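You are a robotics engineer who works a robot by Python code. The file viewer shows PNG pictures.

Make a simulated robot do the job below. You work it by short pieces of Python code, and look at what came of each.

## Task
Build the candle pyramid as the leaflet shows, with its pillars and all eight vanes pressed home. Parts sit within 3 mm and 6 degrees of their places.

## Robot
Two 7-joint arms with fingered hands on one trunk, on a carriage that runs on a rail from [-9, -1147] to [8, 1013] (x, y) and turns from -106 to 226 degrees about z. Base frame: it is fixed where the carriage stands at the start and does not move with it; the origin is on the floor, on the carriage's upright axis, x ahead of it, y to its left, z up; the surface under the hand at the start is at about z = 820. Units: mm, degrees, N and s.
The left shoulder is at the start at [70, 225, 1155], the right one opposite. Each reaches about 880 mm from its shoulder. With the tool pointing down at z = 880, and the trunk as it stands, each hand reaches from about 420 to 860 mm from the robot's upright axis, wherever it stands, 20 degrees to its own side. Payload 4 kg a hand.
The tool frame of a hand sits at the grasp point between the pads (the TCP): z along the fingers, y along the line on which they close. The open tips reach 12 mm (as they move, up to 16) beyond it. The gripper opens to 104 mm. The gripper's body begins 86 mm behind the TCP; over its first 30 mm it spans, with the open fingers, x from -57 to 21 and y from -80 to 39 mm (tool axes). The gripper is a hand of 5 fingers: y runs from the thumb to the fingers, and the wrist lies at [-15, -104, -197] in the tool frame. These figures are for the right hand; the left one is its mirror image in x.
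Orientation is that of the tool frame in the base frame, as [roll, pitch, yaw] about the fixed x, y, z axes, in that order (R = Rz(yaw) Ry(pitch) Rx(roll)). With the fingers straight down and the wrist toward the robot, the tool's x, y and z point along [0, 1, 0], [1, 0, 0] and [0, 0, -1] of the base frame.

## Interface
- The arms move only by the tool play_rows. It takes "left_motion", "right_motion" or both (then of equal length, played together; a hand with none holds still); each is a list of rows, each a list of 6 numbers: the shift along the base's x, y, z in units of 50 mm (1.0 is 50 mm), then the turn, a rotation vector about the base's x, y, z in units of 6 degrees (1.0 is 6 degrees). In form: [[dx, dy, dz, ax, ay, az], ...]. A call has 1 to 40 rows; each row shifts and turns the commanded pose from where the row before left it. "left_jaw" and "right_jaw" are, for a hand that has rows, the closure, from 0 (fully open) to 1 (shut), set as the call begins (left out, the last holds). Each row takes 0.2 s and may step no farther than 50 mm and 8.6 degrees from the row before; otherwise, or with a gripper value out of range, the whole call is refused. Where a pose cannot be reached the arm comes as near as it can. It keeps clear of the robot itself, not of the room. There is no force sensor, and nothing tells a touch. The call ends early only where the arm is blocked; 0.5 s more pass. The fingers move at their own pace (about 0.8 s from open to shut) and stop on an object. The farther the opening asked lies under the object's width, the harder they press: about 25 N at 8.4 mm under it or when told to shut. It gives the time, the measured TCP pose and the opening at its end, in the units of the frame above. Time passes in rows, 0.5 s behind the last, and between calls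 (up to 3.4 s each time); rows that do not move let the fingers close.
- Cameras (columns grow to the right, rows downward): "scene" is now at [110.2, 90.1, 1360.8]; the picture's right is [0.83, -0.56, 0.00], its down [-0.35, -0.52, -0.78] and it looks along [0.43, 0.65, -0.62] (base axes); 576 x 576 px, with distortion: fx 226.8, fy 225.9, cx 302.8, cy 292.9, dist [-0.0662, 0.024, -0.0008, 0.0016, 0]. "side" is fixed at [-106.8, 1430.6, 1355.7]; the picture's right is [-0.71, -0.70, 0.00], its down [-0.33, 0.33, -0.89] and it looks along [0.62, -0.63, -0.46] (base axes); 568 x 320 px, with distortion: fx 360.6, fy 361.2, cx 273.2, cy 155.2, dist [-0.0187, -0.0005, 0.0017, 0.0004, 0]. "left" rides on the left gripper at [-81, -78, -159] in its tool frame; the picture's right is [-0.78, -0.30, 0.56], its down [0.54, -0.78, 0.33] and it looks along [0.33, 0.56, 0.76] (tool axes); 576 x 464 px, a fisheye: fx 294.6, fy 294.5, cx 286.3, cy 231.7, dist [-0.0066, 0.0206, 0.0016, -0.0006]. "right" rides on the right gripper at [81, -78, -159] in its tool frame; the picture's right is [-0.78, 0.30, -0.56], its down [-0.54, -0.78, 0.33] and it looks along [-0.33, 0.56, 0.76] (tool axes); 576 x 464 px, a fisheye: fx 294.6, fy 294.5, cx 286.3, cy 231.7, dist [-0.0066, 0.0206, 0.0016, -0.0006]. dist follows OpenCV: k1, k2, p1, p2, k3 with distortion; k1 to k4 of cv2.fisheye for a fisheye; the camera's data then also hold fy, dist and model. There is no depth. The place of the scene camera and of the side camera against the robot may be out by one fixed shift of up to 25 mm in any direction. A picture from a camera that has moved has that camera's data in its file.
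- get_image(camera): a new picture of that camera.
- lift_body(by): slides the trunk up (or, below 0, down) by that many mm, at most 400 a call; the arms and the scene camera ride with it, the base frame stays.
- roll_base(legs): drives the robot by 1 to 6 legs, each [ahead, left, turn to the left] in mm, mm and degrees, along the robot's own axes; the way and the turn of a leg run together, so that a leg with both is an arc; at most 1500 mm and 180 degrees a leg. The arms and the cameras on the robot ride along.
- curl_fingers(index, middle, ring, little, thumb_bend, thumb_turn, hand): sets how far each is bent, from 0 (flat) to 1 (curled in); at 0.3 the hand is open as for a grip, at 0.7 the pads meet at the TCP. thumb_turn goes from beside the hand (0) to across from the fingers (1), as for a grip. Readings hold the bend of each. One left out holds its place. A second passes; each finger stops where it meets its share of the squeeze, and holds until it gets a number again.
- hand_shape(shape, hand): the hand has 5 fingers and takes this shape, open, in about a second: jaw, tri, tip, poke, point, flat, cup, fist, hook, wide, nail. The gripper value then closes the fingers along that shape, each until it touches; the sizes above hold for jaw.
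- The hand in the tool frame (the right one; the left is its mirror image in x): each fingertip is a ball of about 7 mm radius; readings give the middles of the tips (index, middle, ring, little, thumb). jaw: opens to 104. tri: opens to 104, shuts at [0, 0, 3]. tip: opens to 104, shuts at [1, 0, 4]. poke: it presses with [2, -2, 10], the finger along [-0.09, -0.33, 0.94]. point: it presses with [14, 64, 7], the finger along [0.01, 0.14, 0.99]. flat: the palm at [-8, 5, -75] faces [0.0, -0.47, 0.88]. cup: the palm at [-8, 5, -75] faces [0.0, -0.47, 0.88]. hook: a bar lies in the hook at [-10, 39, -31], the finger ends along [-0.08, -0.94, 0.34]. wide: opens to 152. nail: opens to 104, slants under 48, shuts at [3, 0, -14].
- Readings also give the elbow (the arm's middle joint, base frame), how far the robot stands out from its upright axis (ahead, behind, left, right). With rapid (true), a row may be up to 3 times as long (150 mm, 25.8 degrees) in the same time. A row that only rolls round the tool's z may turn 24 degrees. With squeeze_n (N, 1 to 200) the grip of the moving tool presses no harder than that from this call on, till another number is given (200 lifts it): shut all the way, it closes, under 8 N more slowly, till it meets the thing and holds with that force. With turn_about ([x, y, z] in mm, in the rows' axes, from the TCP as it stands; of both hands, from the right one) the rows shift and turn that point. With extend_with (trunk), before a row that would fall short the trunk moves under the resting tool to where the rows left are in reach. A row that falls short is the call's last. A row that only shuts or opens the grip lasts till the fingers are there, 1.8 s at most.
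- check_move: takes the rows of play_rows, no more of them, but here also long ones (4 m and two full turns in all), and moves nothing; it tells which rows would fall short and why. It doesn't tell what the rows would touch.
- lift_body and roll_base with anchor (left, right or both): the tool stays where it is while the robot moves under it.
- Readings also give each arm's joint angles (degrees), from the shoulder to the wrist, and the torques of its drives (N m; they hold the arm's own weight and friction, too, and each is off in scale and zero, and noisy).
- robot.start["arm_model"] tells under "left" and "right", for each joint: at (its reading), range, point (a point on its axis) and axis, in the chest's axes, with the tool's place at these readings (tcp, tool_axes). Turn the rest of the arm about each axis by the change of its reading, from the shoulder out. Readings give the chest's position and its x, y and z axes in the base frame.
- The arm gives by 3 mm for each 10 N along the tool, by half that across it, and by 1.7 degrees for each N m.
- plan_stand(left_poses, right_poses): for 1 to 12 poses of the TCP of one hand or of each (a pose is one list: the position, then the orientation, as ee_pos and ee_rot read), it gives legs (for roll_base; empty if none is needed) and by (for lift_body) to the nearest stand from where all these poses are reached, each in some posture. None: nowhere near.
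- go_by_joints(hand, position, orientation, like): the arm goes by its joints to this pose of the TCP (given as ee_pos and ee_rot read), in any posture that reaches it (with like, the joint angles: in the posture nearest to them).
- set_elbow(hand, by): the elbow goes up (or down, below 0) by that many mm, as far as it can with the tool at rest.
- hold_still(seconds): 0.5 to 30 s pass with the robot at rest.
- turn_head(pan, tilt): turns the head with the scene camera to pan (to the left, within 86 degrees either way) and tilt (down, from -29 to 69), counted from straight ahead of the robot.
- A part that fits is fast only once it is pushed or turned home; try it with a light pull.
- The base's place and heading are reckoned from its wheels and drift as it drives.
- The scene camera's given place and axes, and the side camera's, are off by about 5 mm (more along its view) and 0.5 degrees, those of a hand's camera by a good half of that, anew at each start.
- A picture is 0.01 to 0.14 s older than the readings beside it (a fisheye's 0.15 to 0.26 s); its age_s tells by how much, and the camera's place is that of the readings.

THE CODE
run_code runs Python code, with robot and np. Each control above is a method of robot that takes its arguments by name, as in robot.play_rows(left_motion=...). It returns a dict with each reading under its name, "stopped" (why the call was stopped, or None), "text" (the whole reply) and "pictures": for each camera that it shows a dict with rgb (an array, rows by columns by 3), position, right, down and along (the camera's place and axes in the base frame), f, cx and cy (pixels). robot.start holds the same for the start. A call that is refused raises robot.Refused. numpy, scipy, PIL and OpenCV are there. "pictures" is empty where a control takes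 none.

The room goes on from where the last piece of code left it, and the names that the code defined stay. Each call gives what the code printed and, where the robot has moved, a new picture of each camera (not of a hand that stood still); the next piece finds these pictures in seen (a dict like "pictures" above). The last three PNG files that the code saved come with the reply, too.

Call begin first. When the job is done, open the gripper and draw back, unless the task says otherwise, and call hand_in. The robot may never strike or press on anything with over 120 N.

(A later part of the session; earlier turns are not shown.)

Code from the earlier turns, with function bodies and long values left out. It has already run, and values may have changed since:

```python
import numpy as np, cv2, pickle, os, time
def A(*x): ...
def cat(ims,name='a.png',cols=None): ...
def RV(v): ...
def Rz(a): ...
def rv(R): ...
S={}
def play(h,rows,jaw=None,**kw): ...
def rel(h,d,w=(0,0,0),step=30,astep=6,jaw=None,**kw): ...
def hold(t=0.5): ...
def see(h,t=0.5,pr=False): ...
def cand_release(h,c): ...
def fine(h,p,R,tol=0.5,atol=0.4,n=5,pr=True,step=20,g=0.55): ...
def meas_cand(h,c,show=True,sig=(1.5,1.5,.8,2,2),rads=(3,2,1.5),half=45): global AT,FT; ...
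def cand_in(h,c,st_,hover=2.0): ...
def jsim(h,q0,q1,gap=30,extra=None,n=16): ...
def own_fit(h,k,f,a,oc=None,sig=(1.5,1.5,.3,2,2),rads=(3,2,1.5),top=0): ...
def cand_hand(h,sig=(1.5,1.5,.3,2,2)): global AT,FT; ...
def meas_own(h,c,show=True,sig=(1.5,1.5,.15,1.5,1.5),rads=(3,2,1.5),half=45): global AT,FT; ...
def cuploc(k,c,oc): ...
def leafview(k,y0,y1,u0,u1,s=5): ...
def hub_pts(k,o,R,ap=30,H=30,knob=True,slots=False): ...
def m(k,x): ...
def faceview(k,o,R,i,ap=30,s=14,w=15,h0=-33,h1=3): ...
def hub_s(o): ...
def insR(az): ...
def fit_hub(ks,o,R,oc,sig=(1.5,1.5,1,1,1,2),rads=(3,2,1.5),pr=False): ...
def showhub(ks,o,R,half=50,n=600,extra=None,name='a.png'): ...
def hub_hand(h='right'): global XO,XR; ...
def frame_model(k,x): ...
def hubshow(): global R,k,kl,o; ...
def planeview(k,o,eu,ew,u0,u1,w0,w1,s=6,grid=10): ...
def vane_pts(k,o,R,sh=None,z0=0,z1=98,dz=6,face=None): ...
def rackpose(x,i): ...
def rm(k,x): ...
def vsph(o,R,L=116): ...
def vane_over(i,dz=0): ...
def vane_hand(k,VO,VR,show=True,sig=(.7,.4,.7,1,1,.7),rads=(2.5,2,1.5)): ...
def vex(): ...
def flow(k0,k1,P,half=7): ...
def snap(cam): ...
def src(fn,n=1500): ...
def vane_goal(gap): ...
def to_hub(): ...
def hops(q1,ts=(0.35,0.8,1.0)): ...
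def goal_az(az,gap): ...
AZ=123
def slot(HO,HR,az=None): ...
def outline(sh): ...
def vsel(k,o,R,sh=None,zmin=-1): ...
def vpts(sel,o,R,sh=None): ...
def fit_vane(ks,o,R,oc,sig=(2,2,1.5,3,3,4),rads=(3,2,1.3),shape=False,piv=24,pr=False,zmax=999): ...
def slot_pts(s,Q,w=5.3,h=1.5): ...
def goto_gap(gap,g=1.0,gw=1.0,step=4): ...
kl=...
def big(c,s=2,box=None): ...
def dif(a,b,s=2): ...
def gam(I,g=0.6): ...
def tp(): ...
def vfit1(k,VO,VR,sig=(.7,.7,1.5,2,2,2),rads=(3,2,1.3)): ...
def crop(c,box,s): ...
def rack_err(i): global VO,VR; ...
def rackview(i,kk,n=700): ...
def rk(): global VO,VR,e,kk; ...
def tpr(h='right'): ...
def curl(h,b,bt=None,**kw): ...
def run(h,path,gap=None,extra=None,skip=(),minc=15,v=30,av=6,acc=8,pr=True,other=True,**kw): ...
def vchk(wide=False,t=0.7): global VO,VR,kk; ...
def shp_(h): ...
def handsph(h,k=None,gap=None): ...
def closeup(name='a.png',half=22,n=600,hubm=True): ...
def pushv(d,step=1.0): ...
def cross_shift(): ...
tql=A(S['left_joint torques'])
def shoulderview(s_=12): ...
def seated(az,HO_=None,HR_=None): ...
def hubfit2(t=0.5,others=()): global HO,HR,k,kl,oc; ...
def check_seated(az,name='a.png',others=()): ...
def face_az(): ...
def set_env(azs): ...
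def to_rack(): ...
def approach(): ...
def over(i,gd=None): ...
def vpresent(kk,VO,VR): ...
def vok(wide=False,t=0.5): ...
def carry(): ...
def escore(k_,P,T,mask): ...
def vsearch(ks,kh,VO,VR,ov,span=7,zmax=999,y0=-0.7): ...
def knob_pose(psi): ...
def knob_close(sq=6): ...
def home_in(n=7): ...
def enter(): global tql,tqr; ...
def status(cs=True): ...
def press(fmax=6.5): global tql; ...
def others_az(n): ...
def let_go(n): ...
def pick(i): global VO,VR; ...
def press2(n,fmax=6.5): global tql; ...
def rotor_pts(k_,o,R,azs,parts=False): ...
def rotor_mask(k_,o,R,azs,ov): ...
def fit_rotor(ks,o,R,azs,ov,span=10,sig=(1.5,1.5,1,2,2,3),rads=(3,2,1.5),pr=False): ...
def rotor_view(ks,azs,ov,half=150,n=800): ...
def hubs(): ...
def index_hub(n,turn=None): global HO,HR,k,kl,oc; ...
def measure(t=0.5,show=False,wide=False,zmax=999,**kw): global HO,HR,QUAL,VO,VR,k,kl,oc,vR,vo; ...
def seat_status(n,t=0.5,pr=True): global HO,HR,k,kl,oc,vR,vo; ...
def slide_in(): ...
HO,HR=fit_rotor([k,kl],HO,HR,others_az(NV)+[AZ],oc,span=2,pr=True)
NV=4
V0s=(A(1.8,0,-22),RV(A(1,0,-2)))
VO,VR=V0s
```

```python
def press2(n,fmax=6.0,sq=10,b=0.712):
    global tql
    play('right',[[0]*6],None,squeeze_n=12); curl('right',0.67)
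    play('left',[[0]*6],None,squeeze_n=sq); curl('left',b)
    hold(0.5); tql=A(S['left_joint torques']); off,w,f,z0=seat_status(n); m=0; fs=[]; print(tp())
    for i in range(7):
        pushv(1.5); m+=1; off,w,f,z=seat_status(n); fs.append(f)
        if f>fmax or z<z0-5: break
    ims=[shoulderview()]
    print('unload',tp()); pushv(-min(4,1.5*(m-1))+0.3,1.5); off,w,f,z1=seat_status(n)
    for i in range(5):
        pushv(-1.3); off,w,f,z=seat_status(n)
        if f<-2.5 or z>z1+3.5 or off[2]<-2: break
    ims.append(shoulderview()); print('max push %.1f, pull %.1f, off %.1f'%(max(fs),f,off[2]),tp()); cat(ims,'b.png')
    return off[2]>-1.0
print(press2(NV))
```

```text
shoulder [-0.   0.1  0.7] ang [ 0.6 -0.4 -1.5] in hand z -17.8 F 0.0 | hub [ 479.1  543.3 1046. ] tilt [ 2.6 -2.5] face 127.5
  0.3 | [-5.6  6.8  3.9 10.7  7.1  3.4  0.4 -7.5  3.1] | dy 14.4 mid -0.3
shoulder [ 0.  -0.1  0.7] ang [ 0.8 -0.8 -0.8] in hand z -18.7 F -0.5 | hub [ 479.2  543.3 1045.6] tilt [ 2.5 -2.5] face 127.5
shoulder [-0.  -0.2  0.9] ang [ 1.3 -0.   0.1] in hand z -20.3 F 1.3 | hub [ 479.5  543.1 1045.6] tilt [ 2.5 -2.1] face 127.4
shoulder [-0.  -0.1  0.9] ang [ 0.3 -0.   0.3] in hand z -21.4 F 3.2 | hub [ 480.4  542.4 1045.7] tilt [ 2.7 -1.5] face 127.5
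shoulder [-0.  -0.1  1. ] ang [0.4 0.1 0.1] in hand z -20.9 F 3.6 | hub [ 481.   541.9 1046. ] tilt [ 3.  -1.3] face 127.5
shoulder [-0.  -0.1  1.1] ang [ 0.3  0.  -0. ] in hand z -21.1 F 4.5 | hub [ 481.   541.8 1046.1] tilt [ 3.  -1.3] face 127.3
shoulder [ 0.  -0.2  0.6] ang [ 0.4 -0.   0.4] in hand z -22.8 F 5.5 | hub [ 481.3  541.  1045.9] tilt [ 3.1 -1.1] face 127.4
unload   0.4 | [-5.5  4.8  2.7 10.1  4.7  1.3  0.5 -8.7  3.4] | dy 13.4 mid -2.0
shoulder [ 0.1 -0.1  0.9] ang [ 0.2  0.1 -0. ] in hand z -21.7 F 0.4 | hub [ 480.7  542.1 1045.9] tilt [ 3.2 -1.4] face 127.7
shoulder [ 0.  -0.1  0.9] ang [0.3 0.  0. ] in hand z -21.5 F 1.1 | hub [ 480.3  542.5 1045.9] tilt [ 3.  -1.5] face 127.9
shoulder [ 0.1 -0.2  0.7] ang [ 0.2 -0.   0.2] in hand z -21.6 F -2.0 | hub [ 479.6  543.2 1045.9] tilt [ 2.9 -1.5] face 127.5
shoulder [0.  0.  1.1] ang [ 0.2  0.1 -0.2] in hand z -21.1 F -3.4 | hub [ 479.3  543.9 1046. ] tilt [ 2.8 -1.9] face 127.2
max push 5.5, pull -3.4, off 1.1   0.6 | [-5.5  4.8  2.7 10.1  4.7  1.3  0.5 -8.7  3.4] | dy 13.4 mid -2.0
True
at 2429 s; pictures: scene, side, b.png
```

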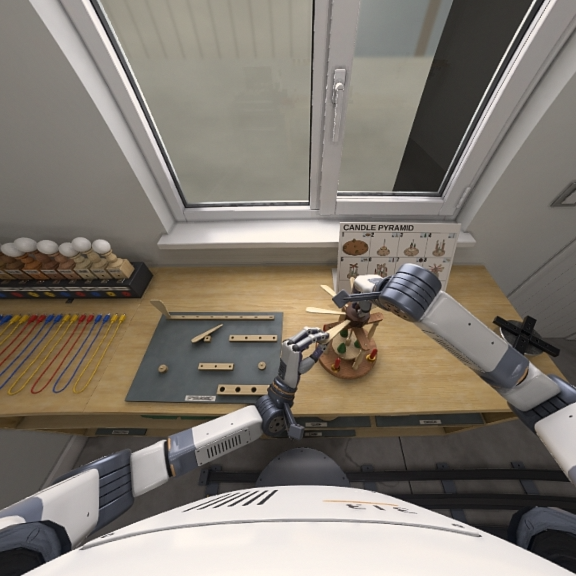

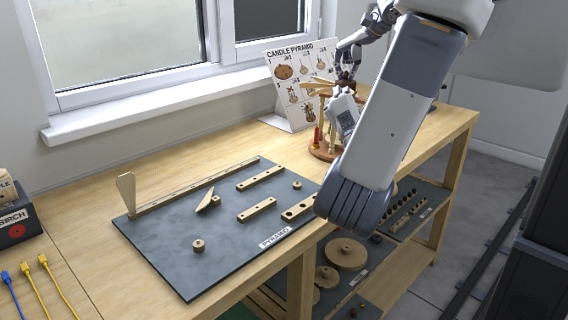

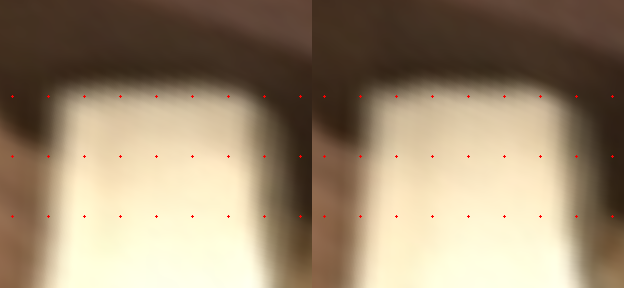

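```python
pushv(1.5)
r,I=let_go(NV)
ok=abs(r[0][2])<2 and np.abs(r[1]).max()<2.5
print(ok)
assert ok
NV=5
s,Q=slot(HO,HR); rel('left',-Q[:,2]*25,step=10)
cat(index_hub(NV),'b.png')
to_rack(); cat(pick(0),'a.png')
```

```text
shoulder [ 0.1 -0.1  0. ] ang [ 0.3  0.2 -0.1] in hand z 23.3 F -2.1 | hub [ 480.2  542.8 1045.7] tilt [ 2.9 -1.7] face 126.8
True
hub [ 478.   541.6 1045.7] tilt [ 2.1 -1.1] face 126.7  15.2 | [  5.3  13.6   5.3 -12.   13.5   5.5  -0.8 -14.8   3.8] | dy 28.4 mid -0.6[0.64, 0.64, 0.95, 0.96, 0.66, 1.0]fingers
0.3 [28.0, 65.4, -63.6, 112.6, 49.7, 20.5, 41.9] 16.0
0.7 [37.5, 67.9, -54.7, 120.3, 48.6, -32.9, 48.6] 16.0
1.0 [45.8, 69.7, -49.2, 126.0, 49.1, -73.1, 52.6] 16.0
fine left 4 at [ 602.41 1176.91  925.93] err [ 0.15 -0.48 -1.07] [-0.11  0.04  0.12]
  1.9 | [-6.4  7.3  4.5 10.6  6.7  3.8 -0.3 -7.6  2.6] | dy 14.6 mid -0.3
      1.4 | [-6.4  7.3  4.5 10.6  6.7  3.8 -0.3 -7.6  2.6] | dy 14.6 mid -0.3 [  1.8   0.4 -19.7] [ 1.5 -1.2 -0.1] [-0.5 -2.4 93.5]
      1.4 | [-6.4  7.3  4.5 10.6  6.7  3.8 -0.3 -7.6  2.6] | dy 14.6 mid -0.3 [  1.6   0.5 -19.7] [ 1.7 -1.1 -0.4] [-0.6 -2.9 93.4]
      1.4 | [-6.4  7.3  4.5 10.6  6.7  3.8 -0.3 -7.6  2.6] | dy 14.6 mid -0.3 [  3.   -0.3 -20.9] [-0.2 -0.2 -3.3] [ 2.5  0.1 92.3]
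  1.4 | [-6.4  7.3  4.5 10.6  6.7  3.8 -0.3 -7.6  2.6] | dy 14.6 mid -0.3
at 2480 s; pictures: scene, left, side, b.png, a.png
```

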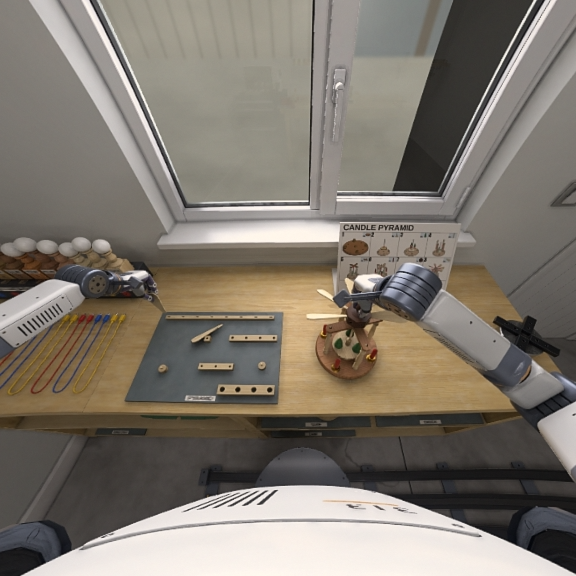

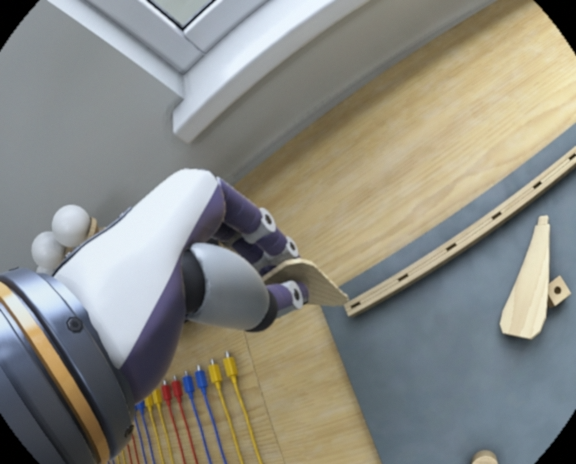

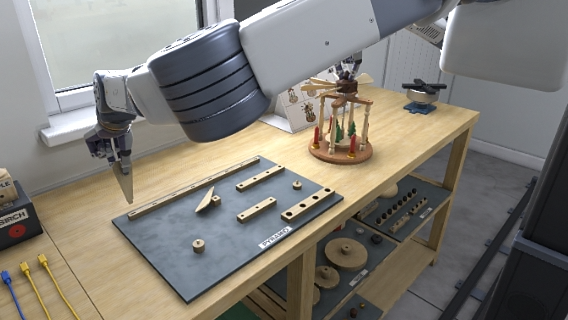

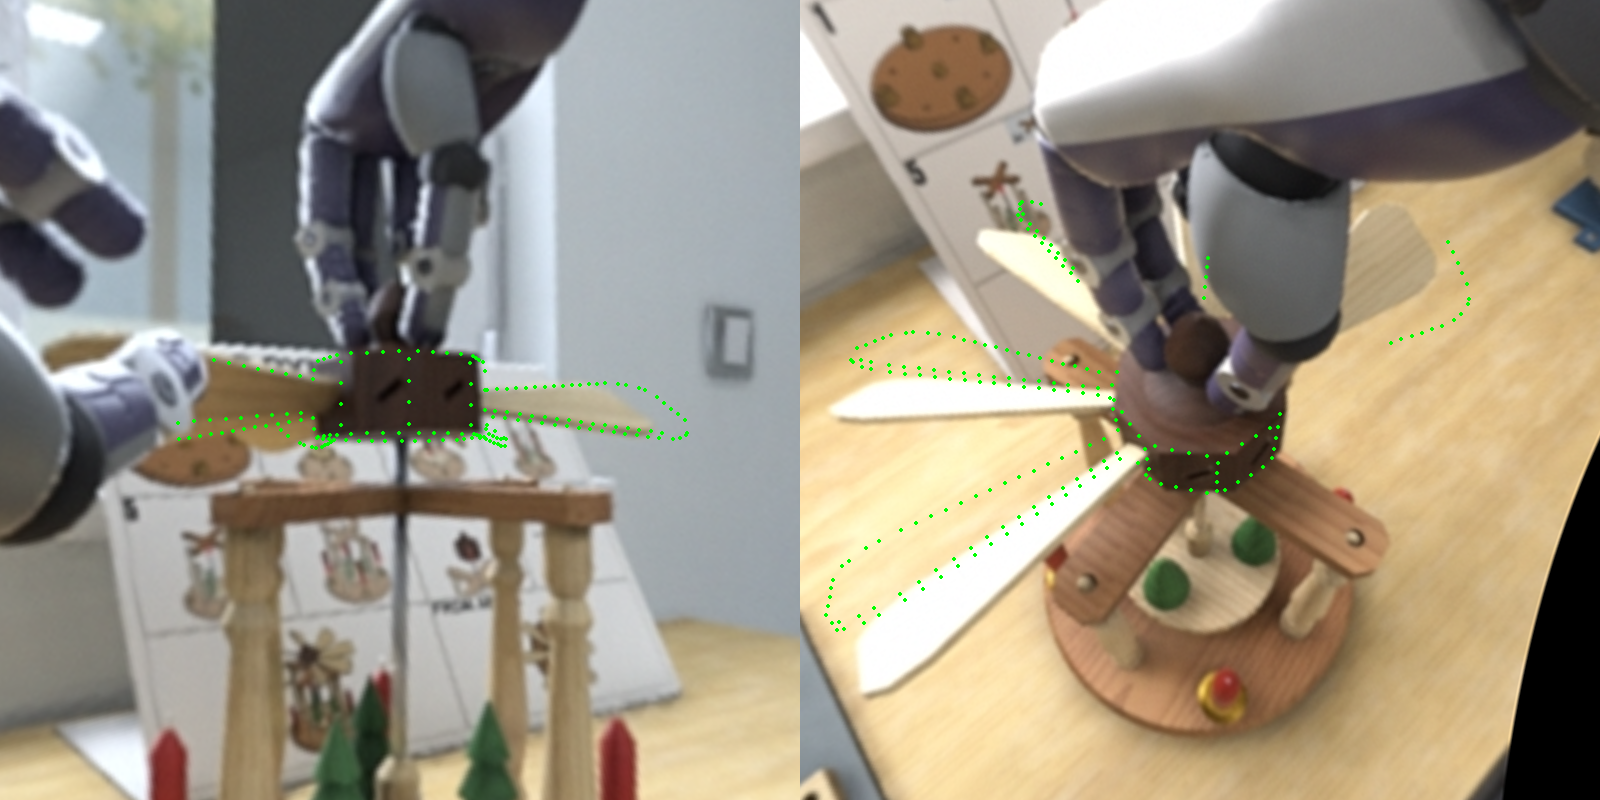

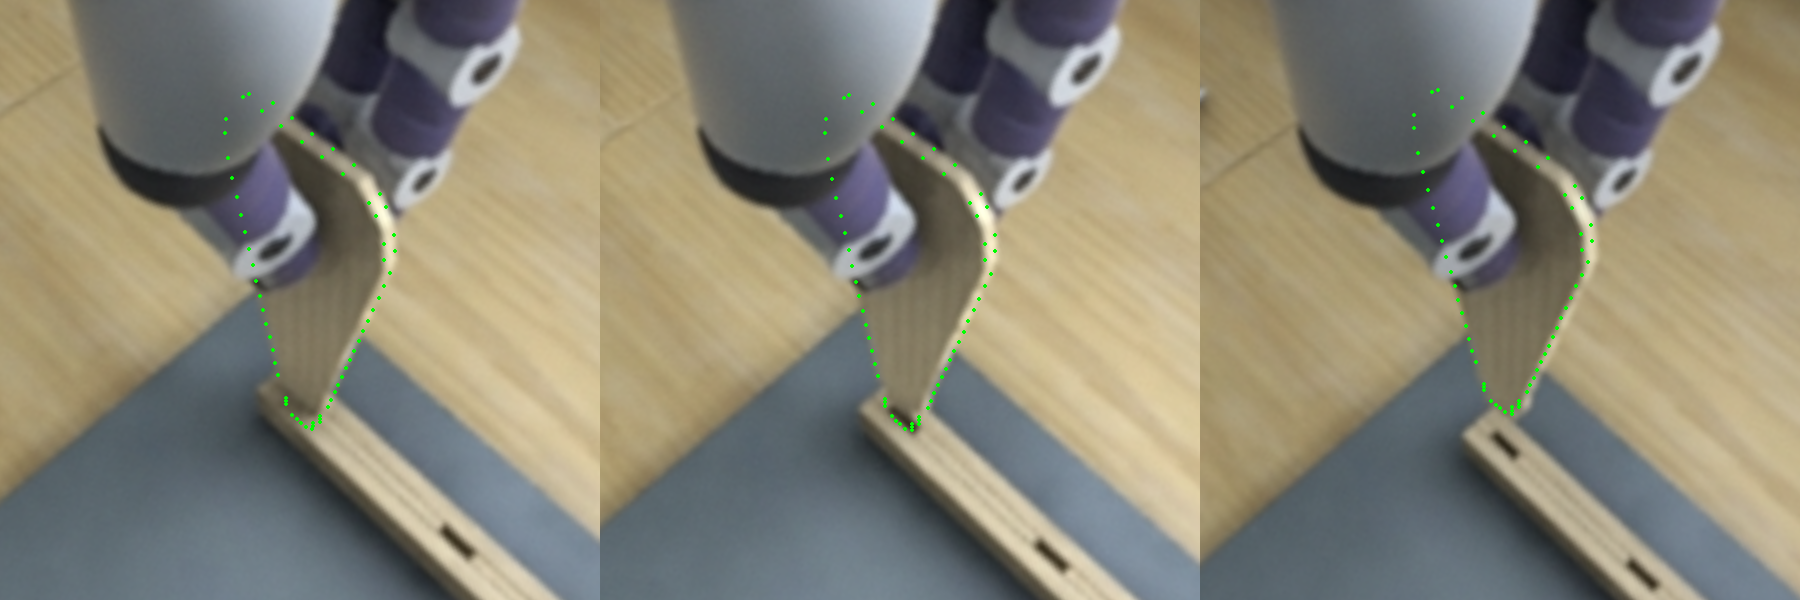

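```python
def rotor_score(ks,o,R,azs,ov): return sum(escore(k_,*rotor_pts(k_,o,R,azs),rotor_mask(k_,o,R,azs,ov)) for k_ in ks)
def find_rotor(ks,o,R,azs,ov,span=20,pr=True):
    R0=Rz(np.degrees(np.arctan2(R[1,0],R[0,0]))); res=[]
    for a in np.arange(-span,span+.1,2.5):
        Ra=Rz(a)@R0
        ms=[rotor_mask(k_,o,Ra,azs,ov) for k_ in ks]; PT=[rotor_pts(k_,o,Ra,azs) for k_ in ks]
        for da in (-1.25,-0.4,0.4):
          for tx in (-3,-1.5,0,1.5,3):
            for ty in (-3,-1.5,0,1.5,3):
                Q=RV(A(tx,ty,0))@Rz(da); res.append((sum(escore(k_,(P-o)@Q.T+o,T@Q.T,m)/max(m.sum(),1) for k_,(P,T),m in zip(ks,PT,ms)),Q@Ra,a))
    res.sort(key=lambda r:-r[0]); out=[]
    for sc,Rr,a in res[:5]:
        o1,R1=fit_rotor(ks,o,Rr,azs,ov,span=0,rads=(4,3,2,1.5),sig=(1.5,1.5,1,2.5,2.5,3)); out.append((rotor_score(ks,o1,R1,azs,ov),o1,R1))
    out.sort(key=lambda r:-r[0])
    if pr: print([round(r[0]) for r in out])
    return out[0][1:]
import time; t0=time.time()
k=see('right'); oc=handsph('right',k)
kl_old=kl
HO,HR=find_rotor([k,kl_old],HO,HR,others_az(5),np.vstack([oc,handsph('left',kl_old)])); print(hubs(),time.time()-t0)
cat(rotor_view([kl_old,k],others_az(5),np.vstack([oc,handsph('left',kl_old)])),'a.png')
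```

```text
[13474, 13468, 13374, 13364, 13330]
hub [ 477.5  541.7 1045.9] tilt [ 3.6 -0.6] face 135.7 5.165058135986328
at 2481 s; pictures: scene, side, a.png
```

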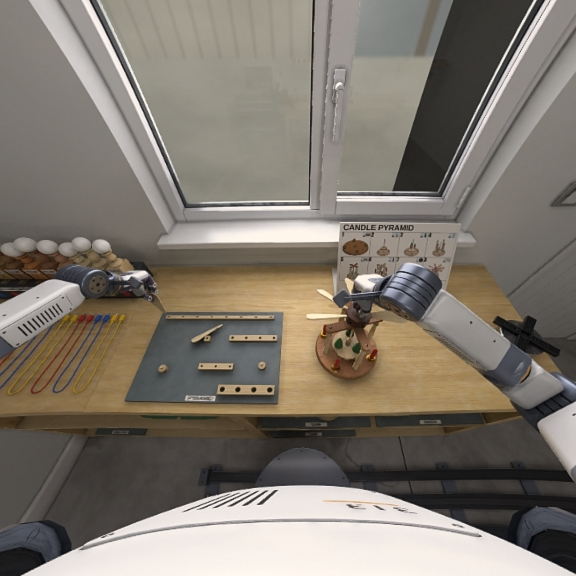

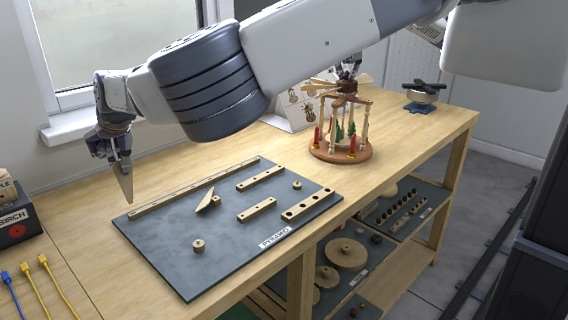

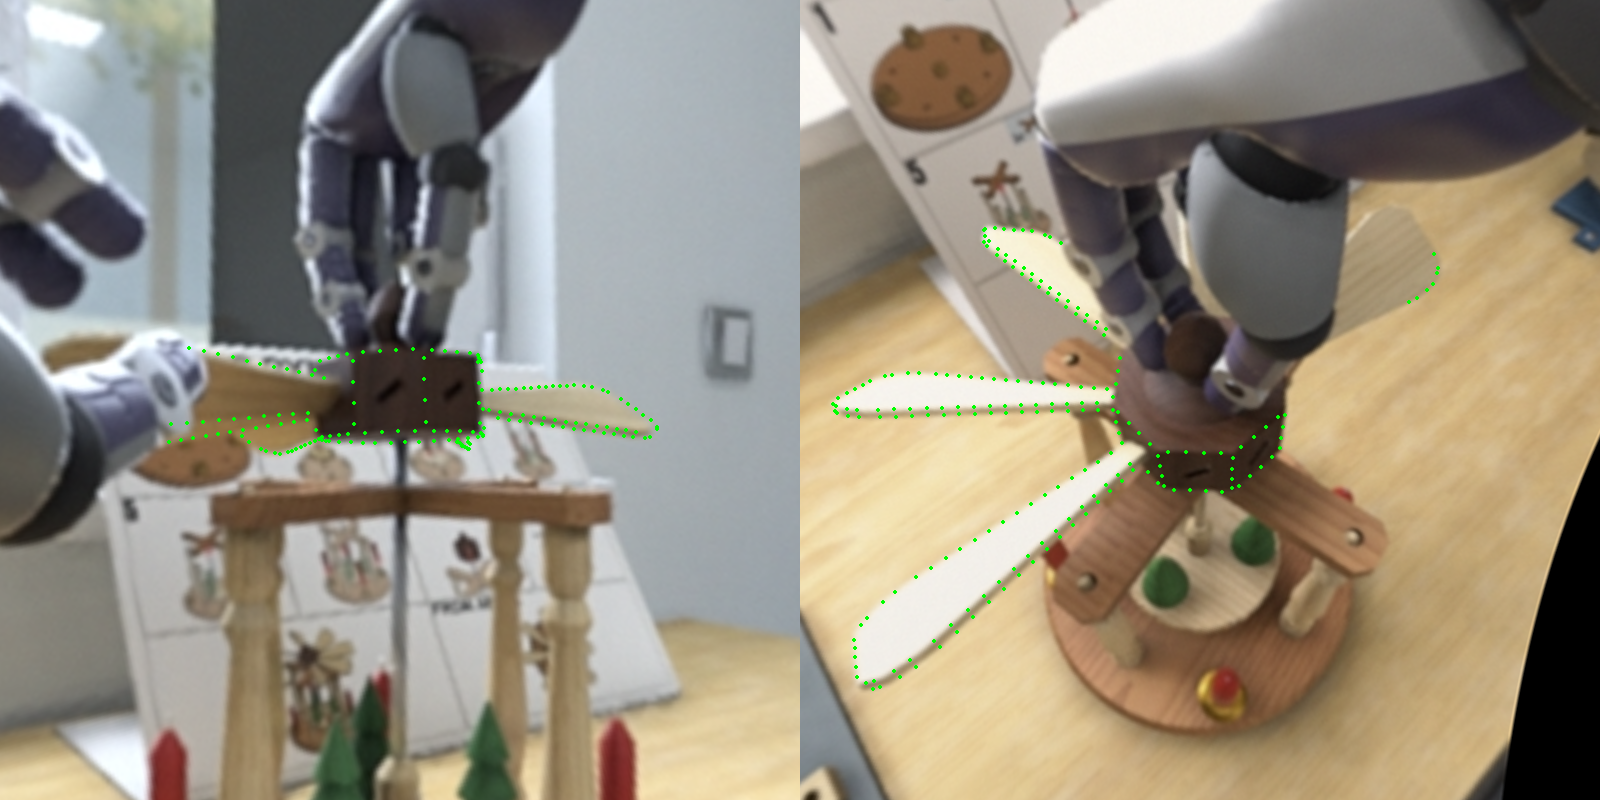

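```python
def index_hub(n,turn=None,left=True):
    """n vanes are seated; turn the hub clockwise so that the next free slot faces AZ"""
    global HO,HR,kl,k,oc
    turn=face_az()-AZ+45+4 if turn is None else turn
    play('right',[[0]*6],None,squeeze_n=4); curl('right',0.58); k_=see('right')
    p,R=knob_pose(5+turn); rel('right',p-k_['p'],rv(R@k_['R'].T),astep=5); fine('right',p,R,tol=0.7,n=2,step=3,pr=False)
    knob_close(6)
    rel('right',(0,0,0),(0,0,-turn),astep=2.5)
    p,R=knob_pose(5); fine('right',p,R,tol=0.7,atol=1,n=2,step=3,pr=False)
    HR=Rz(-turn+5)@Rz(np.degrees(np.arctan2(HR[1,0],HR[0,0])))
    oth=others_az(n); k=see('right',0.5); ks=[k]; oc=handsph('right',k)
    if left: kl=see('left',0); ks.append(kl); oc=np.vstack([oc,handsph('left',kl)])
    HO,HR=find_rotor(ks,HO,HR,oth,oc,span=15)
    print(hubs(),tpr()); set_env(oth)
    return rotor_view(ks,oth,oc)
I=index_hub(5,14,left=False); I.append(vok()); cat(I,'a.png')
```

```text
[7310, 7309, 7305, 7304, 7304]
hub [ 478.   540.6 1046.5] tilt [ 3.5 -1.4] face 124.9  12.5 | [  6.6  12.5   3.5 -10.7  15.5   4.2  -0.2 -14.4   2.8] | dy 28.4 mid -0.2[0.65, 0.64, 0.95, 0.96, 0.65, 1.0]fingers
      1.4 | [-6.4  7.3  4.5 10.6  6.7  3.8 -0.3 -7.6  2.6] | dy 14.6 mid -0.3 [  2.5  -0.5 -21. ] [-0.8  0.7 -3.9] [ 3.8  1.  92.2]
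at 2492 s; pictures: scene, side, a.png
```

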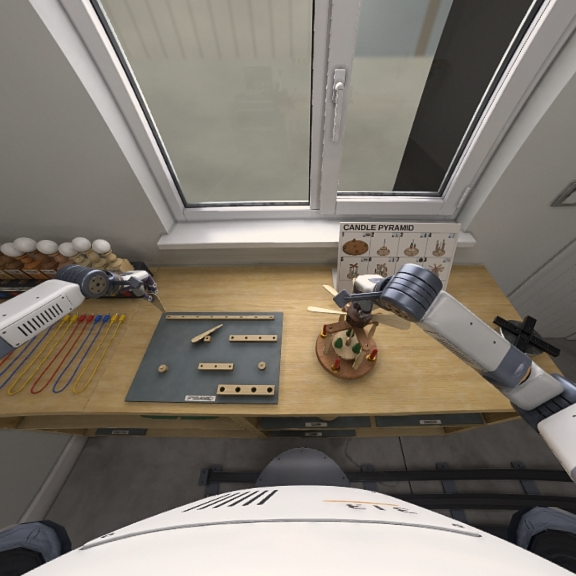

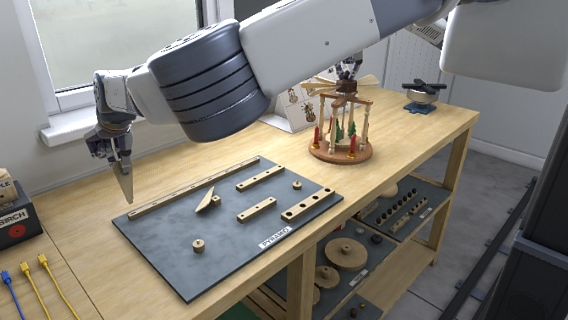

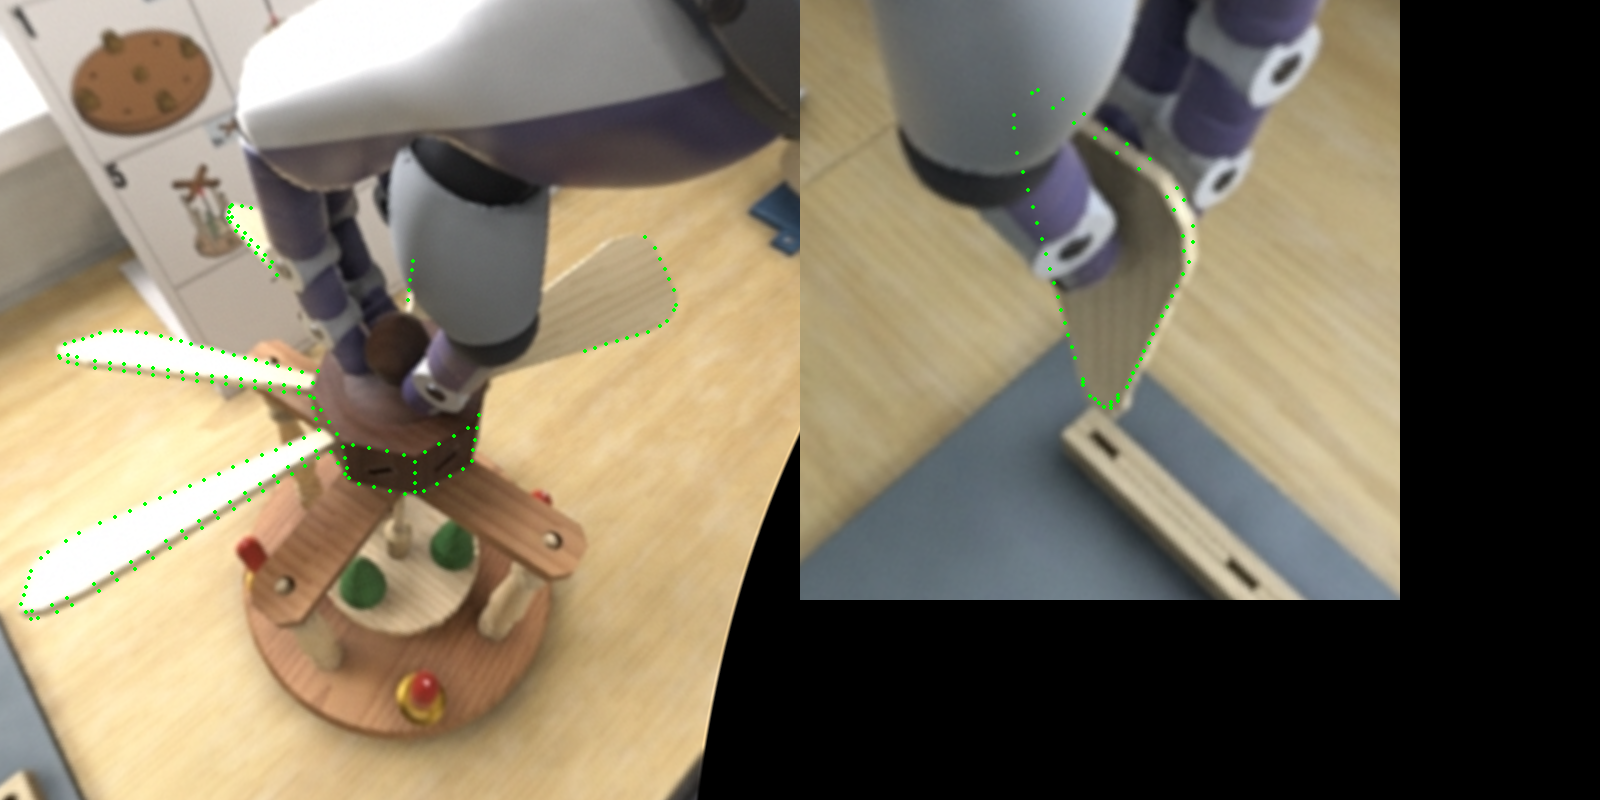

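```python
KT=[see('left',0)]
V0s=(A(2,0,-20.5),RV(A(1,0,-1)))
VO,VR=V0s
carry()
print(VO,rv(VR))
measure(wide=True); measure(0); closeup()
```

```text
1.4 | [-6.4  7.3  4.5 10.2  5.9  2.7 -0.3 -7.6  2.6] | dy 14.2 mid -0.5 [  2.2  -0.6 -21.4] [-0.6  0.6 -2.9] [ 3.4  0.6 91.8]
      1.4 | [-6.4  7.3  4.5 10.2  5.9  2.7 -0.3 -7.6  2.6] | dy 14.2 mid -0.5 [  2.3  -0.8 -21.6] [-1.   0.6 -4. ] [ 3.7  1.1 91.6]
      1.4 | [-6.4  7.3  4.5 10.2  5.9  2.7 -0.3 -7.6  2.6] | dy 14.2 mid -0.5 [  2.3  -1.  -21.7] [-1.1  0.7 -4.6] [ 3.8  1.2 91.5]
0.25 [39.5, 67.9, -54.7, 121.1, 49.3, -39.9, 48.8] 1.4
0.45 [33.3, 66.3, -58.0, 117.0, 49.7, -12.9, 44.6] 1.4
0.75 [26.9, 64.5, -65.5, 111.0, 49.1, 27.7, 41.4] 1.4
      1.4 | [-6.4  7.3  4.5 10.2  5.9  2.7 -0.3 -7.6  2.6] | dy 14.2 mid -0.5 [  2.4  -0.6 -22.1] [-0.4  0.3 -5. ] [ 3.   0.1 91.1]
      1.4 | [-6.4  7.3  4.5 10.2  5.9  2.7 -0.3 -7.6  2.6] | dy 14.2 mid -0.5 [  0.9  -0.2 -20.6] [ 1.  -0.1 -2.2] [ 0.7 -2.2 92.5]
[  0.88  -0.19 -20.63] [ 1.02 -0.08 -2.16]
tip-slot [  1.08   1.53 -20.82] ang [-0.5  1.3 -0.8] q 1.07 | hand [  0.8  -0.4 -21.1] [ 0.8  0.4 -3.2] | hub [ 478.7  540.5 1045.4] tilt [ 3.4 -1.3] face 124.4
tip-slot [  1.02   1.57 -20.87] ang [-0.6  1.3 -0.8] q 1.04 | hand [  0.8  -0.5 -21.1] [ 0.8  0.4 -3.2] | hub [ 478.7  540.4 1045.4] tilt [ 3.4 -1.3] face 124.4
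at 2514 s; pictures: scene, left, side, b.png, a.png
```

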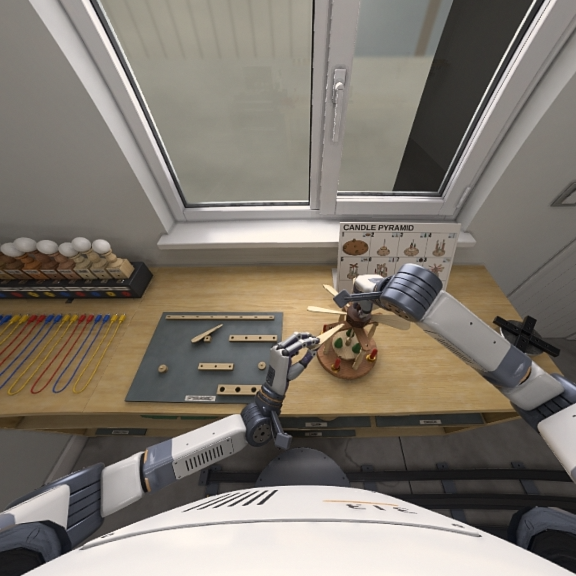

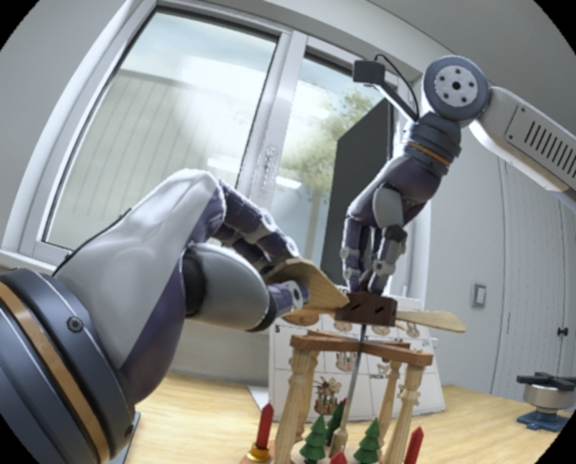

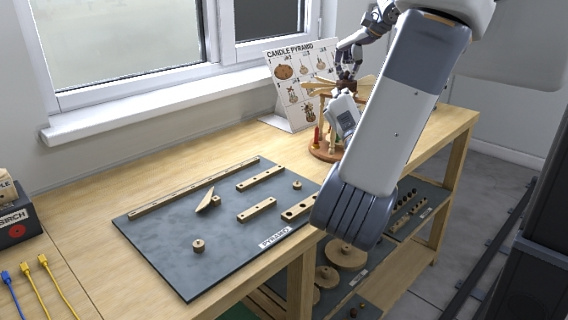

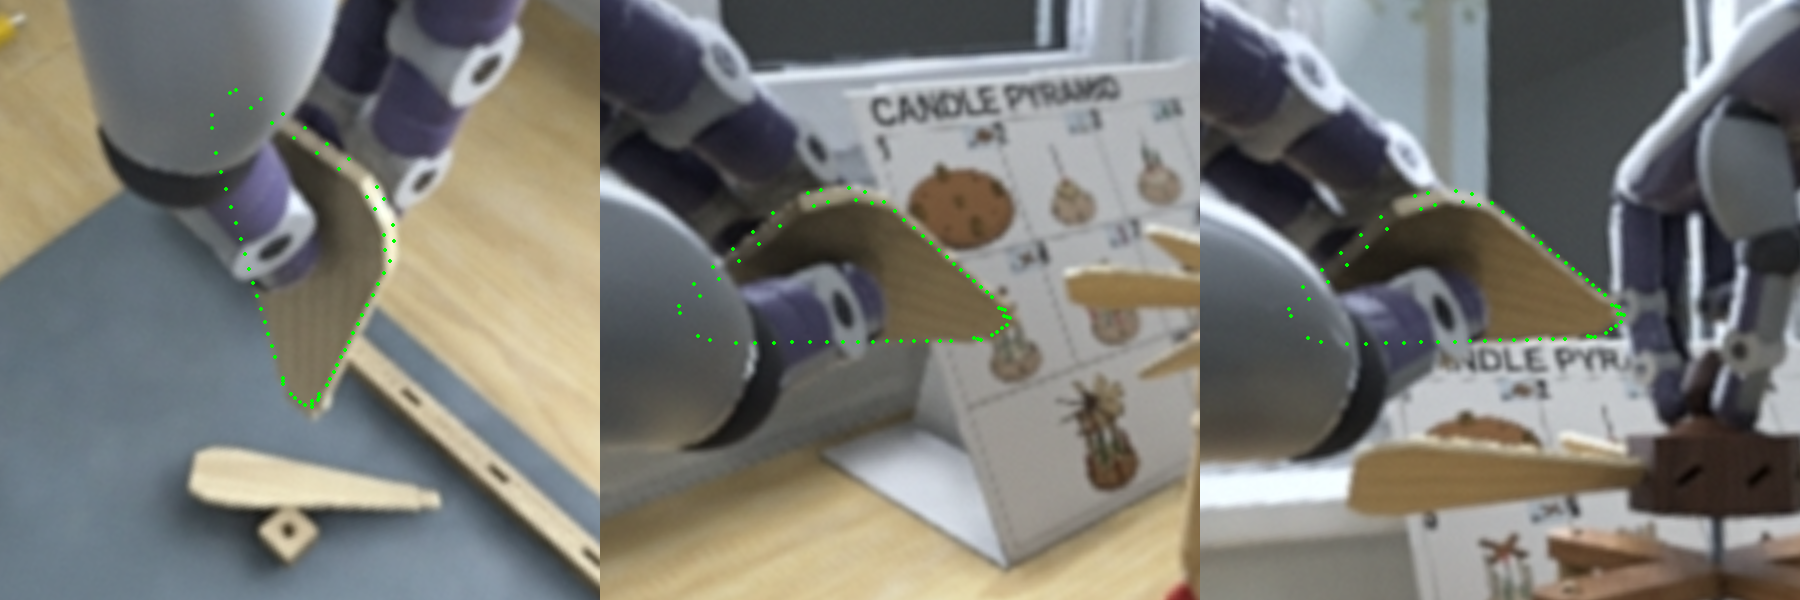

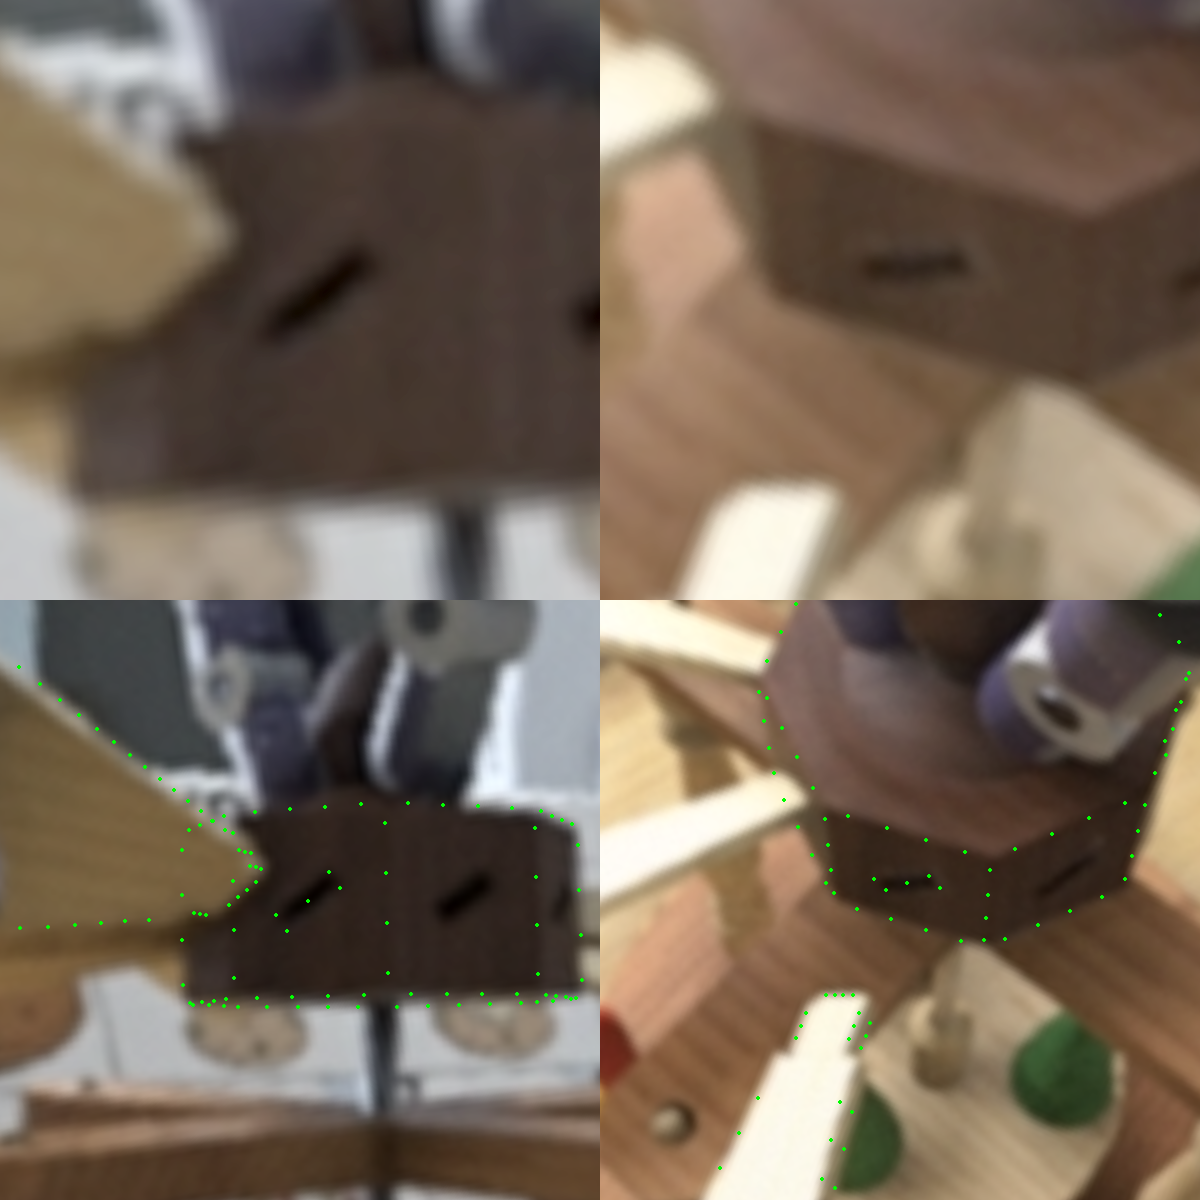

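```python
goto_gap(12); measure(); goto_gap(6,0.8,0.5); measure()
ok=home_in(); print(ok,tp())
if ok: e=slide_in()
else: closeup()
```

```text
tip-slot [ -0.27   0.52 -10.93] ang [-0.1 -0.2  0.2] q 1.08 | hand [  0.7  -0.6 -20.9] [ 0.8  0.2 -3.1] | hub [ 478.7  540.5 1045.7] tilt [ 3.5 -1.2] face 124.4
tip-slot [-0.35 -0.49 -6.17] ang [-0.  -0.   0.1] q 1.12 | hand [  0.8  -0.3 -20.6] [ 0.9  0.3 -3.2] | hub [ 478.6  540.5 1045.6] tilt [ 3.5 -1.2] face 124.4
tip-slot [ 0.32  0.17 -4.2 ] ang [-0.  -0.1  0.2] q 1.13 | hand [  0.8  -0.4 -20.5] [ 0.9  0.3 -3.1] | hub [ 478.6  540.5 1045.6] tilt [ 3.5 -1.2] face 124.4
tip-slot [-0.11  0.18 -2.98] ang [0.2 0.  0.4] q 1.14 | hand [  0.7  -0.3 -20.4] [ 1.   0.3 -2.8] | hub [ 478.5  540.5 1045.7] tilt [ 3.3 -1.2] face 124.4
True   1.4 | [-6.4  7.3  4.5 10.2  5.9  2.7 -0.3 -7.6  2.6] | dy 14.2 mid -0.5
tip-slot [-0.04 -0.23  2.  ] ang [ 0.2 -0.2  0.5] q 1.09 | hand [  0.7  -0.4 -20.9] [ 1.1  0.2 -2.7] | hub [ 478.6  540.6 1045.6] tilt [ 3.3 -1.2] face 124.4
-0.45567969179692014
tip-slot [-0.1  -0.36  9.09] ang [-0.3 -0.2  0.7] q 1.10 | hand [  0.9  -0.4 -20.4] [ 0.7  0.2 -2.5] | hub [ 478.4  540.5 1045.7] tilt [ 3.3 -1.3] face 124.5
      FL [-0.2  0.9  2.1] cross  dy 14.2
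at 2523 s; pictures: scene, left, side, b.png, a.png
```

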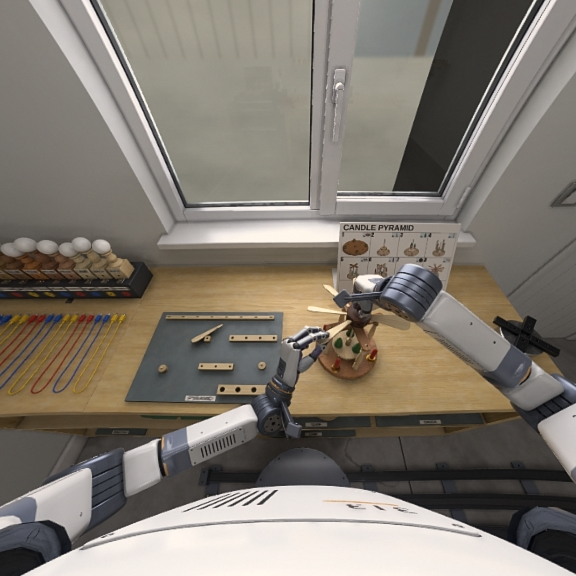

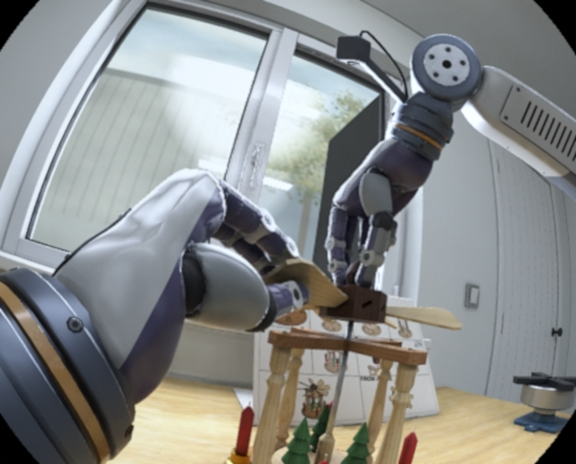

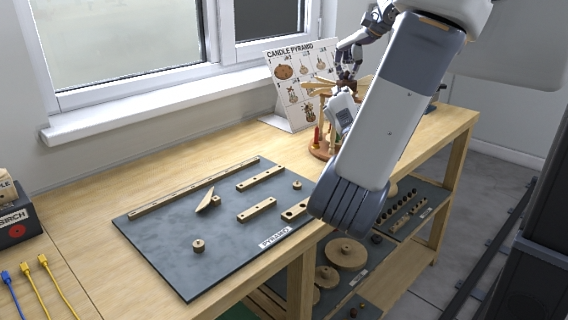

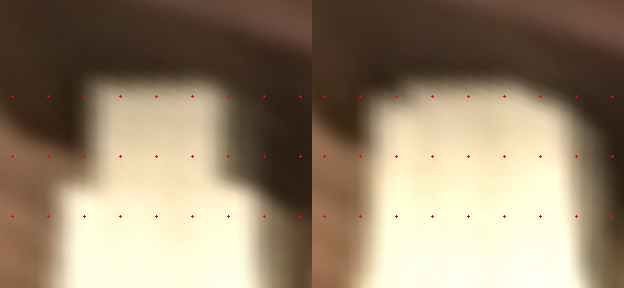

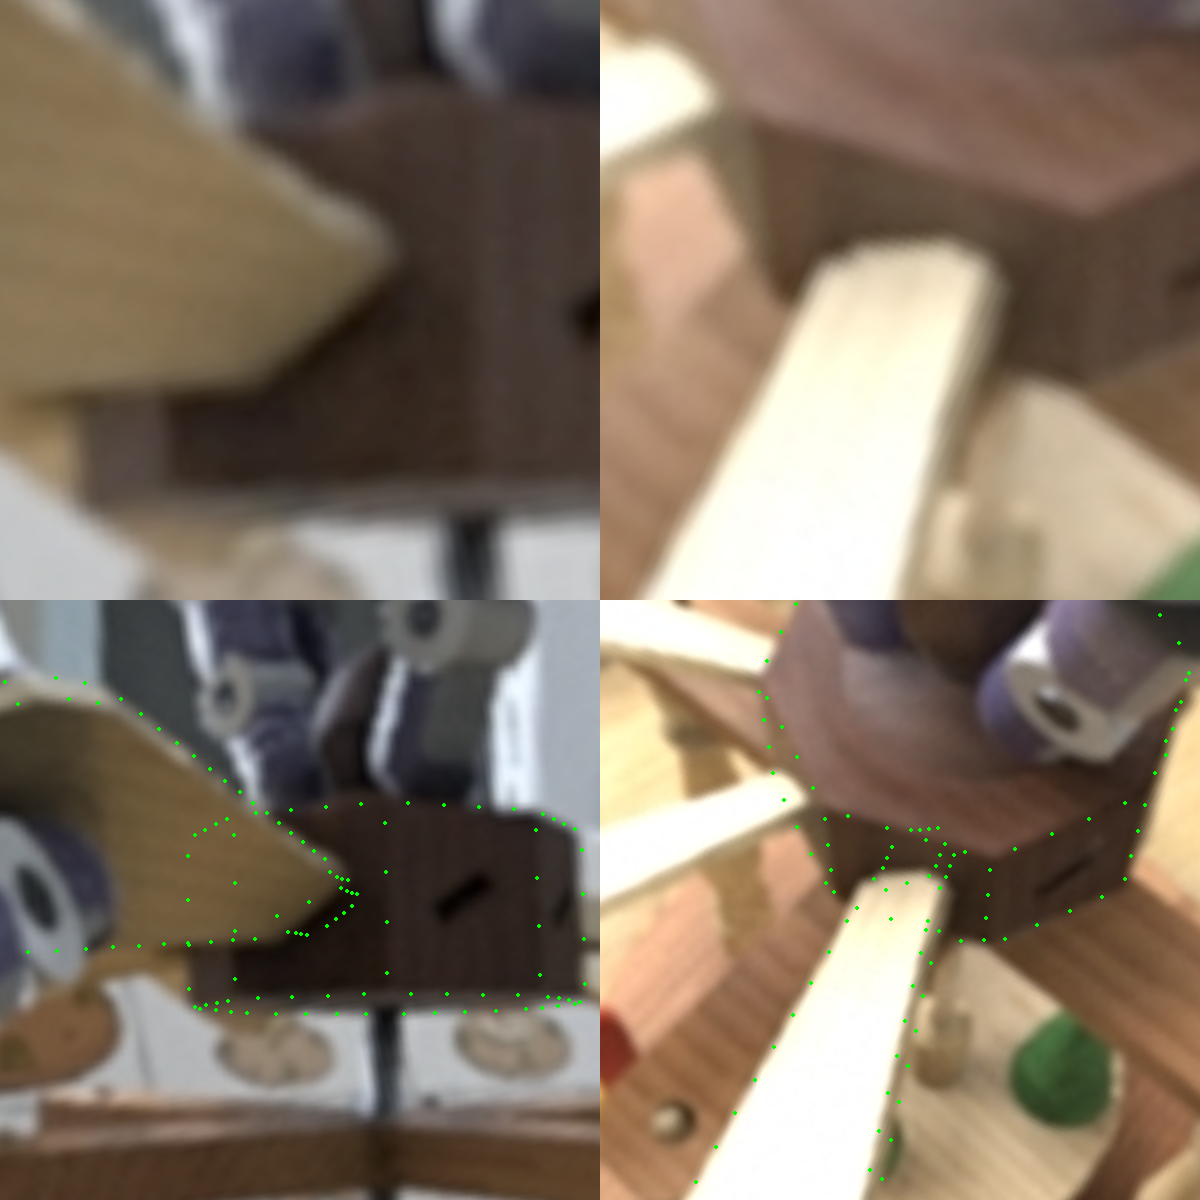

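```python
print(press2(NV))
```

```text
shoulder [ 0.2 -0.   0.4] ang [ 0.1 -1.   1.7] in hand z -20.3 F 0.7 | hub [ 477.7  540.3 1045.6] tilt [ 3.4 -1.5] face 125.1
  0.2 | [-6.3  6.   4.4 10.2  5.4  3.3  0.  -8.   3.7] | dy 13.7 mid -1.1
shoulder [ 0.  -0.1  0.8] ang [-0.  -1.4  1.5] in hand z -20.9 F 1.1 | hub [ 477.8  540.2 1045.6] tilt [ 3.5 -1.4] face 125.2
shoulder [-0.2  0.1  1.1] ang [0.1 0.3 2.5] in hand z -22.1 F 2.0 | hub [ 477.9  540.3 1045.8] tilt [ 3.5 -1.3] face 124.0
shoulder [-0.1 -0.1  0.8] ang [0.2 0.4 2.8] in hand z -23.9 F 1.9 | hub [ 477.8  540.5 1045.8] tilt [ 3.3 -1. ] face 124.8
shoulder [-0.2  0.2  1. ] ang [-0.   0.4  2.4] in hand z -26.3 F 1.0 | hub [ 477.7  540.3 1045.6] tilt [ 3.4 -1.1] face 124.6
unload   0.2 | [-6.   6.9  3.6 11.2  6.7  3.7  0.  -6.9  1.4] | dy 13.7 mid -0.0
shoulder [-0.1 -0.1  1.2] ang [0.2 0.4 2.7] in hand z -20.8 F -0.8 | hub [ 478.8  540.8 1045.9] tilt [ 3.8 -1.2] face 124.8
shoulder [-0.2 -0.1  2. ] ang [0.2 0.4 2.1] in hand z -17.9 F 1.3 | hub [ 479.4  540.6 1045.5] tilt [ 3.8 -1.1] face 125.4
shoulder [0. 0. 2.] ang [0.3 0.5 2. ] in hand z -17.9 F -1.4 | hub [ 479.   540.5 1046. ] tilt [ 4.  -1.3] face 126.0
shoulder [-0.1  0.   1.2] ang [0.2 0.5 2.6] in hand z -18.4 F -2.3 | hub [ 479.   540.8 1046.1] tilt [ 4.  -1.3] face 125.7
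shoulder [-0.1  0.1  2.6] ang [0.2 0.3 1.6] in hand z -13.6 F 0.6 | hub [ 479.2  540.4 1045.8] tilt [ 3.9 -1.2] face 125.8
max push 2.0, pull 0.6, off 2.6   0.2 | [-4.9  5.4  2.7 11.7  5.1  2.9  0.2 -5.8  3.5] | dy 11.1 mid -0.3
True
at 2539 s; pictures: scene, left, side, b.png
```

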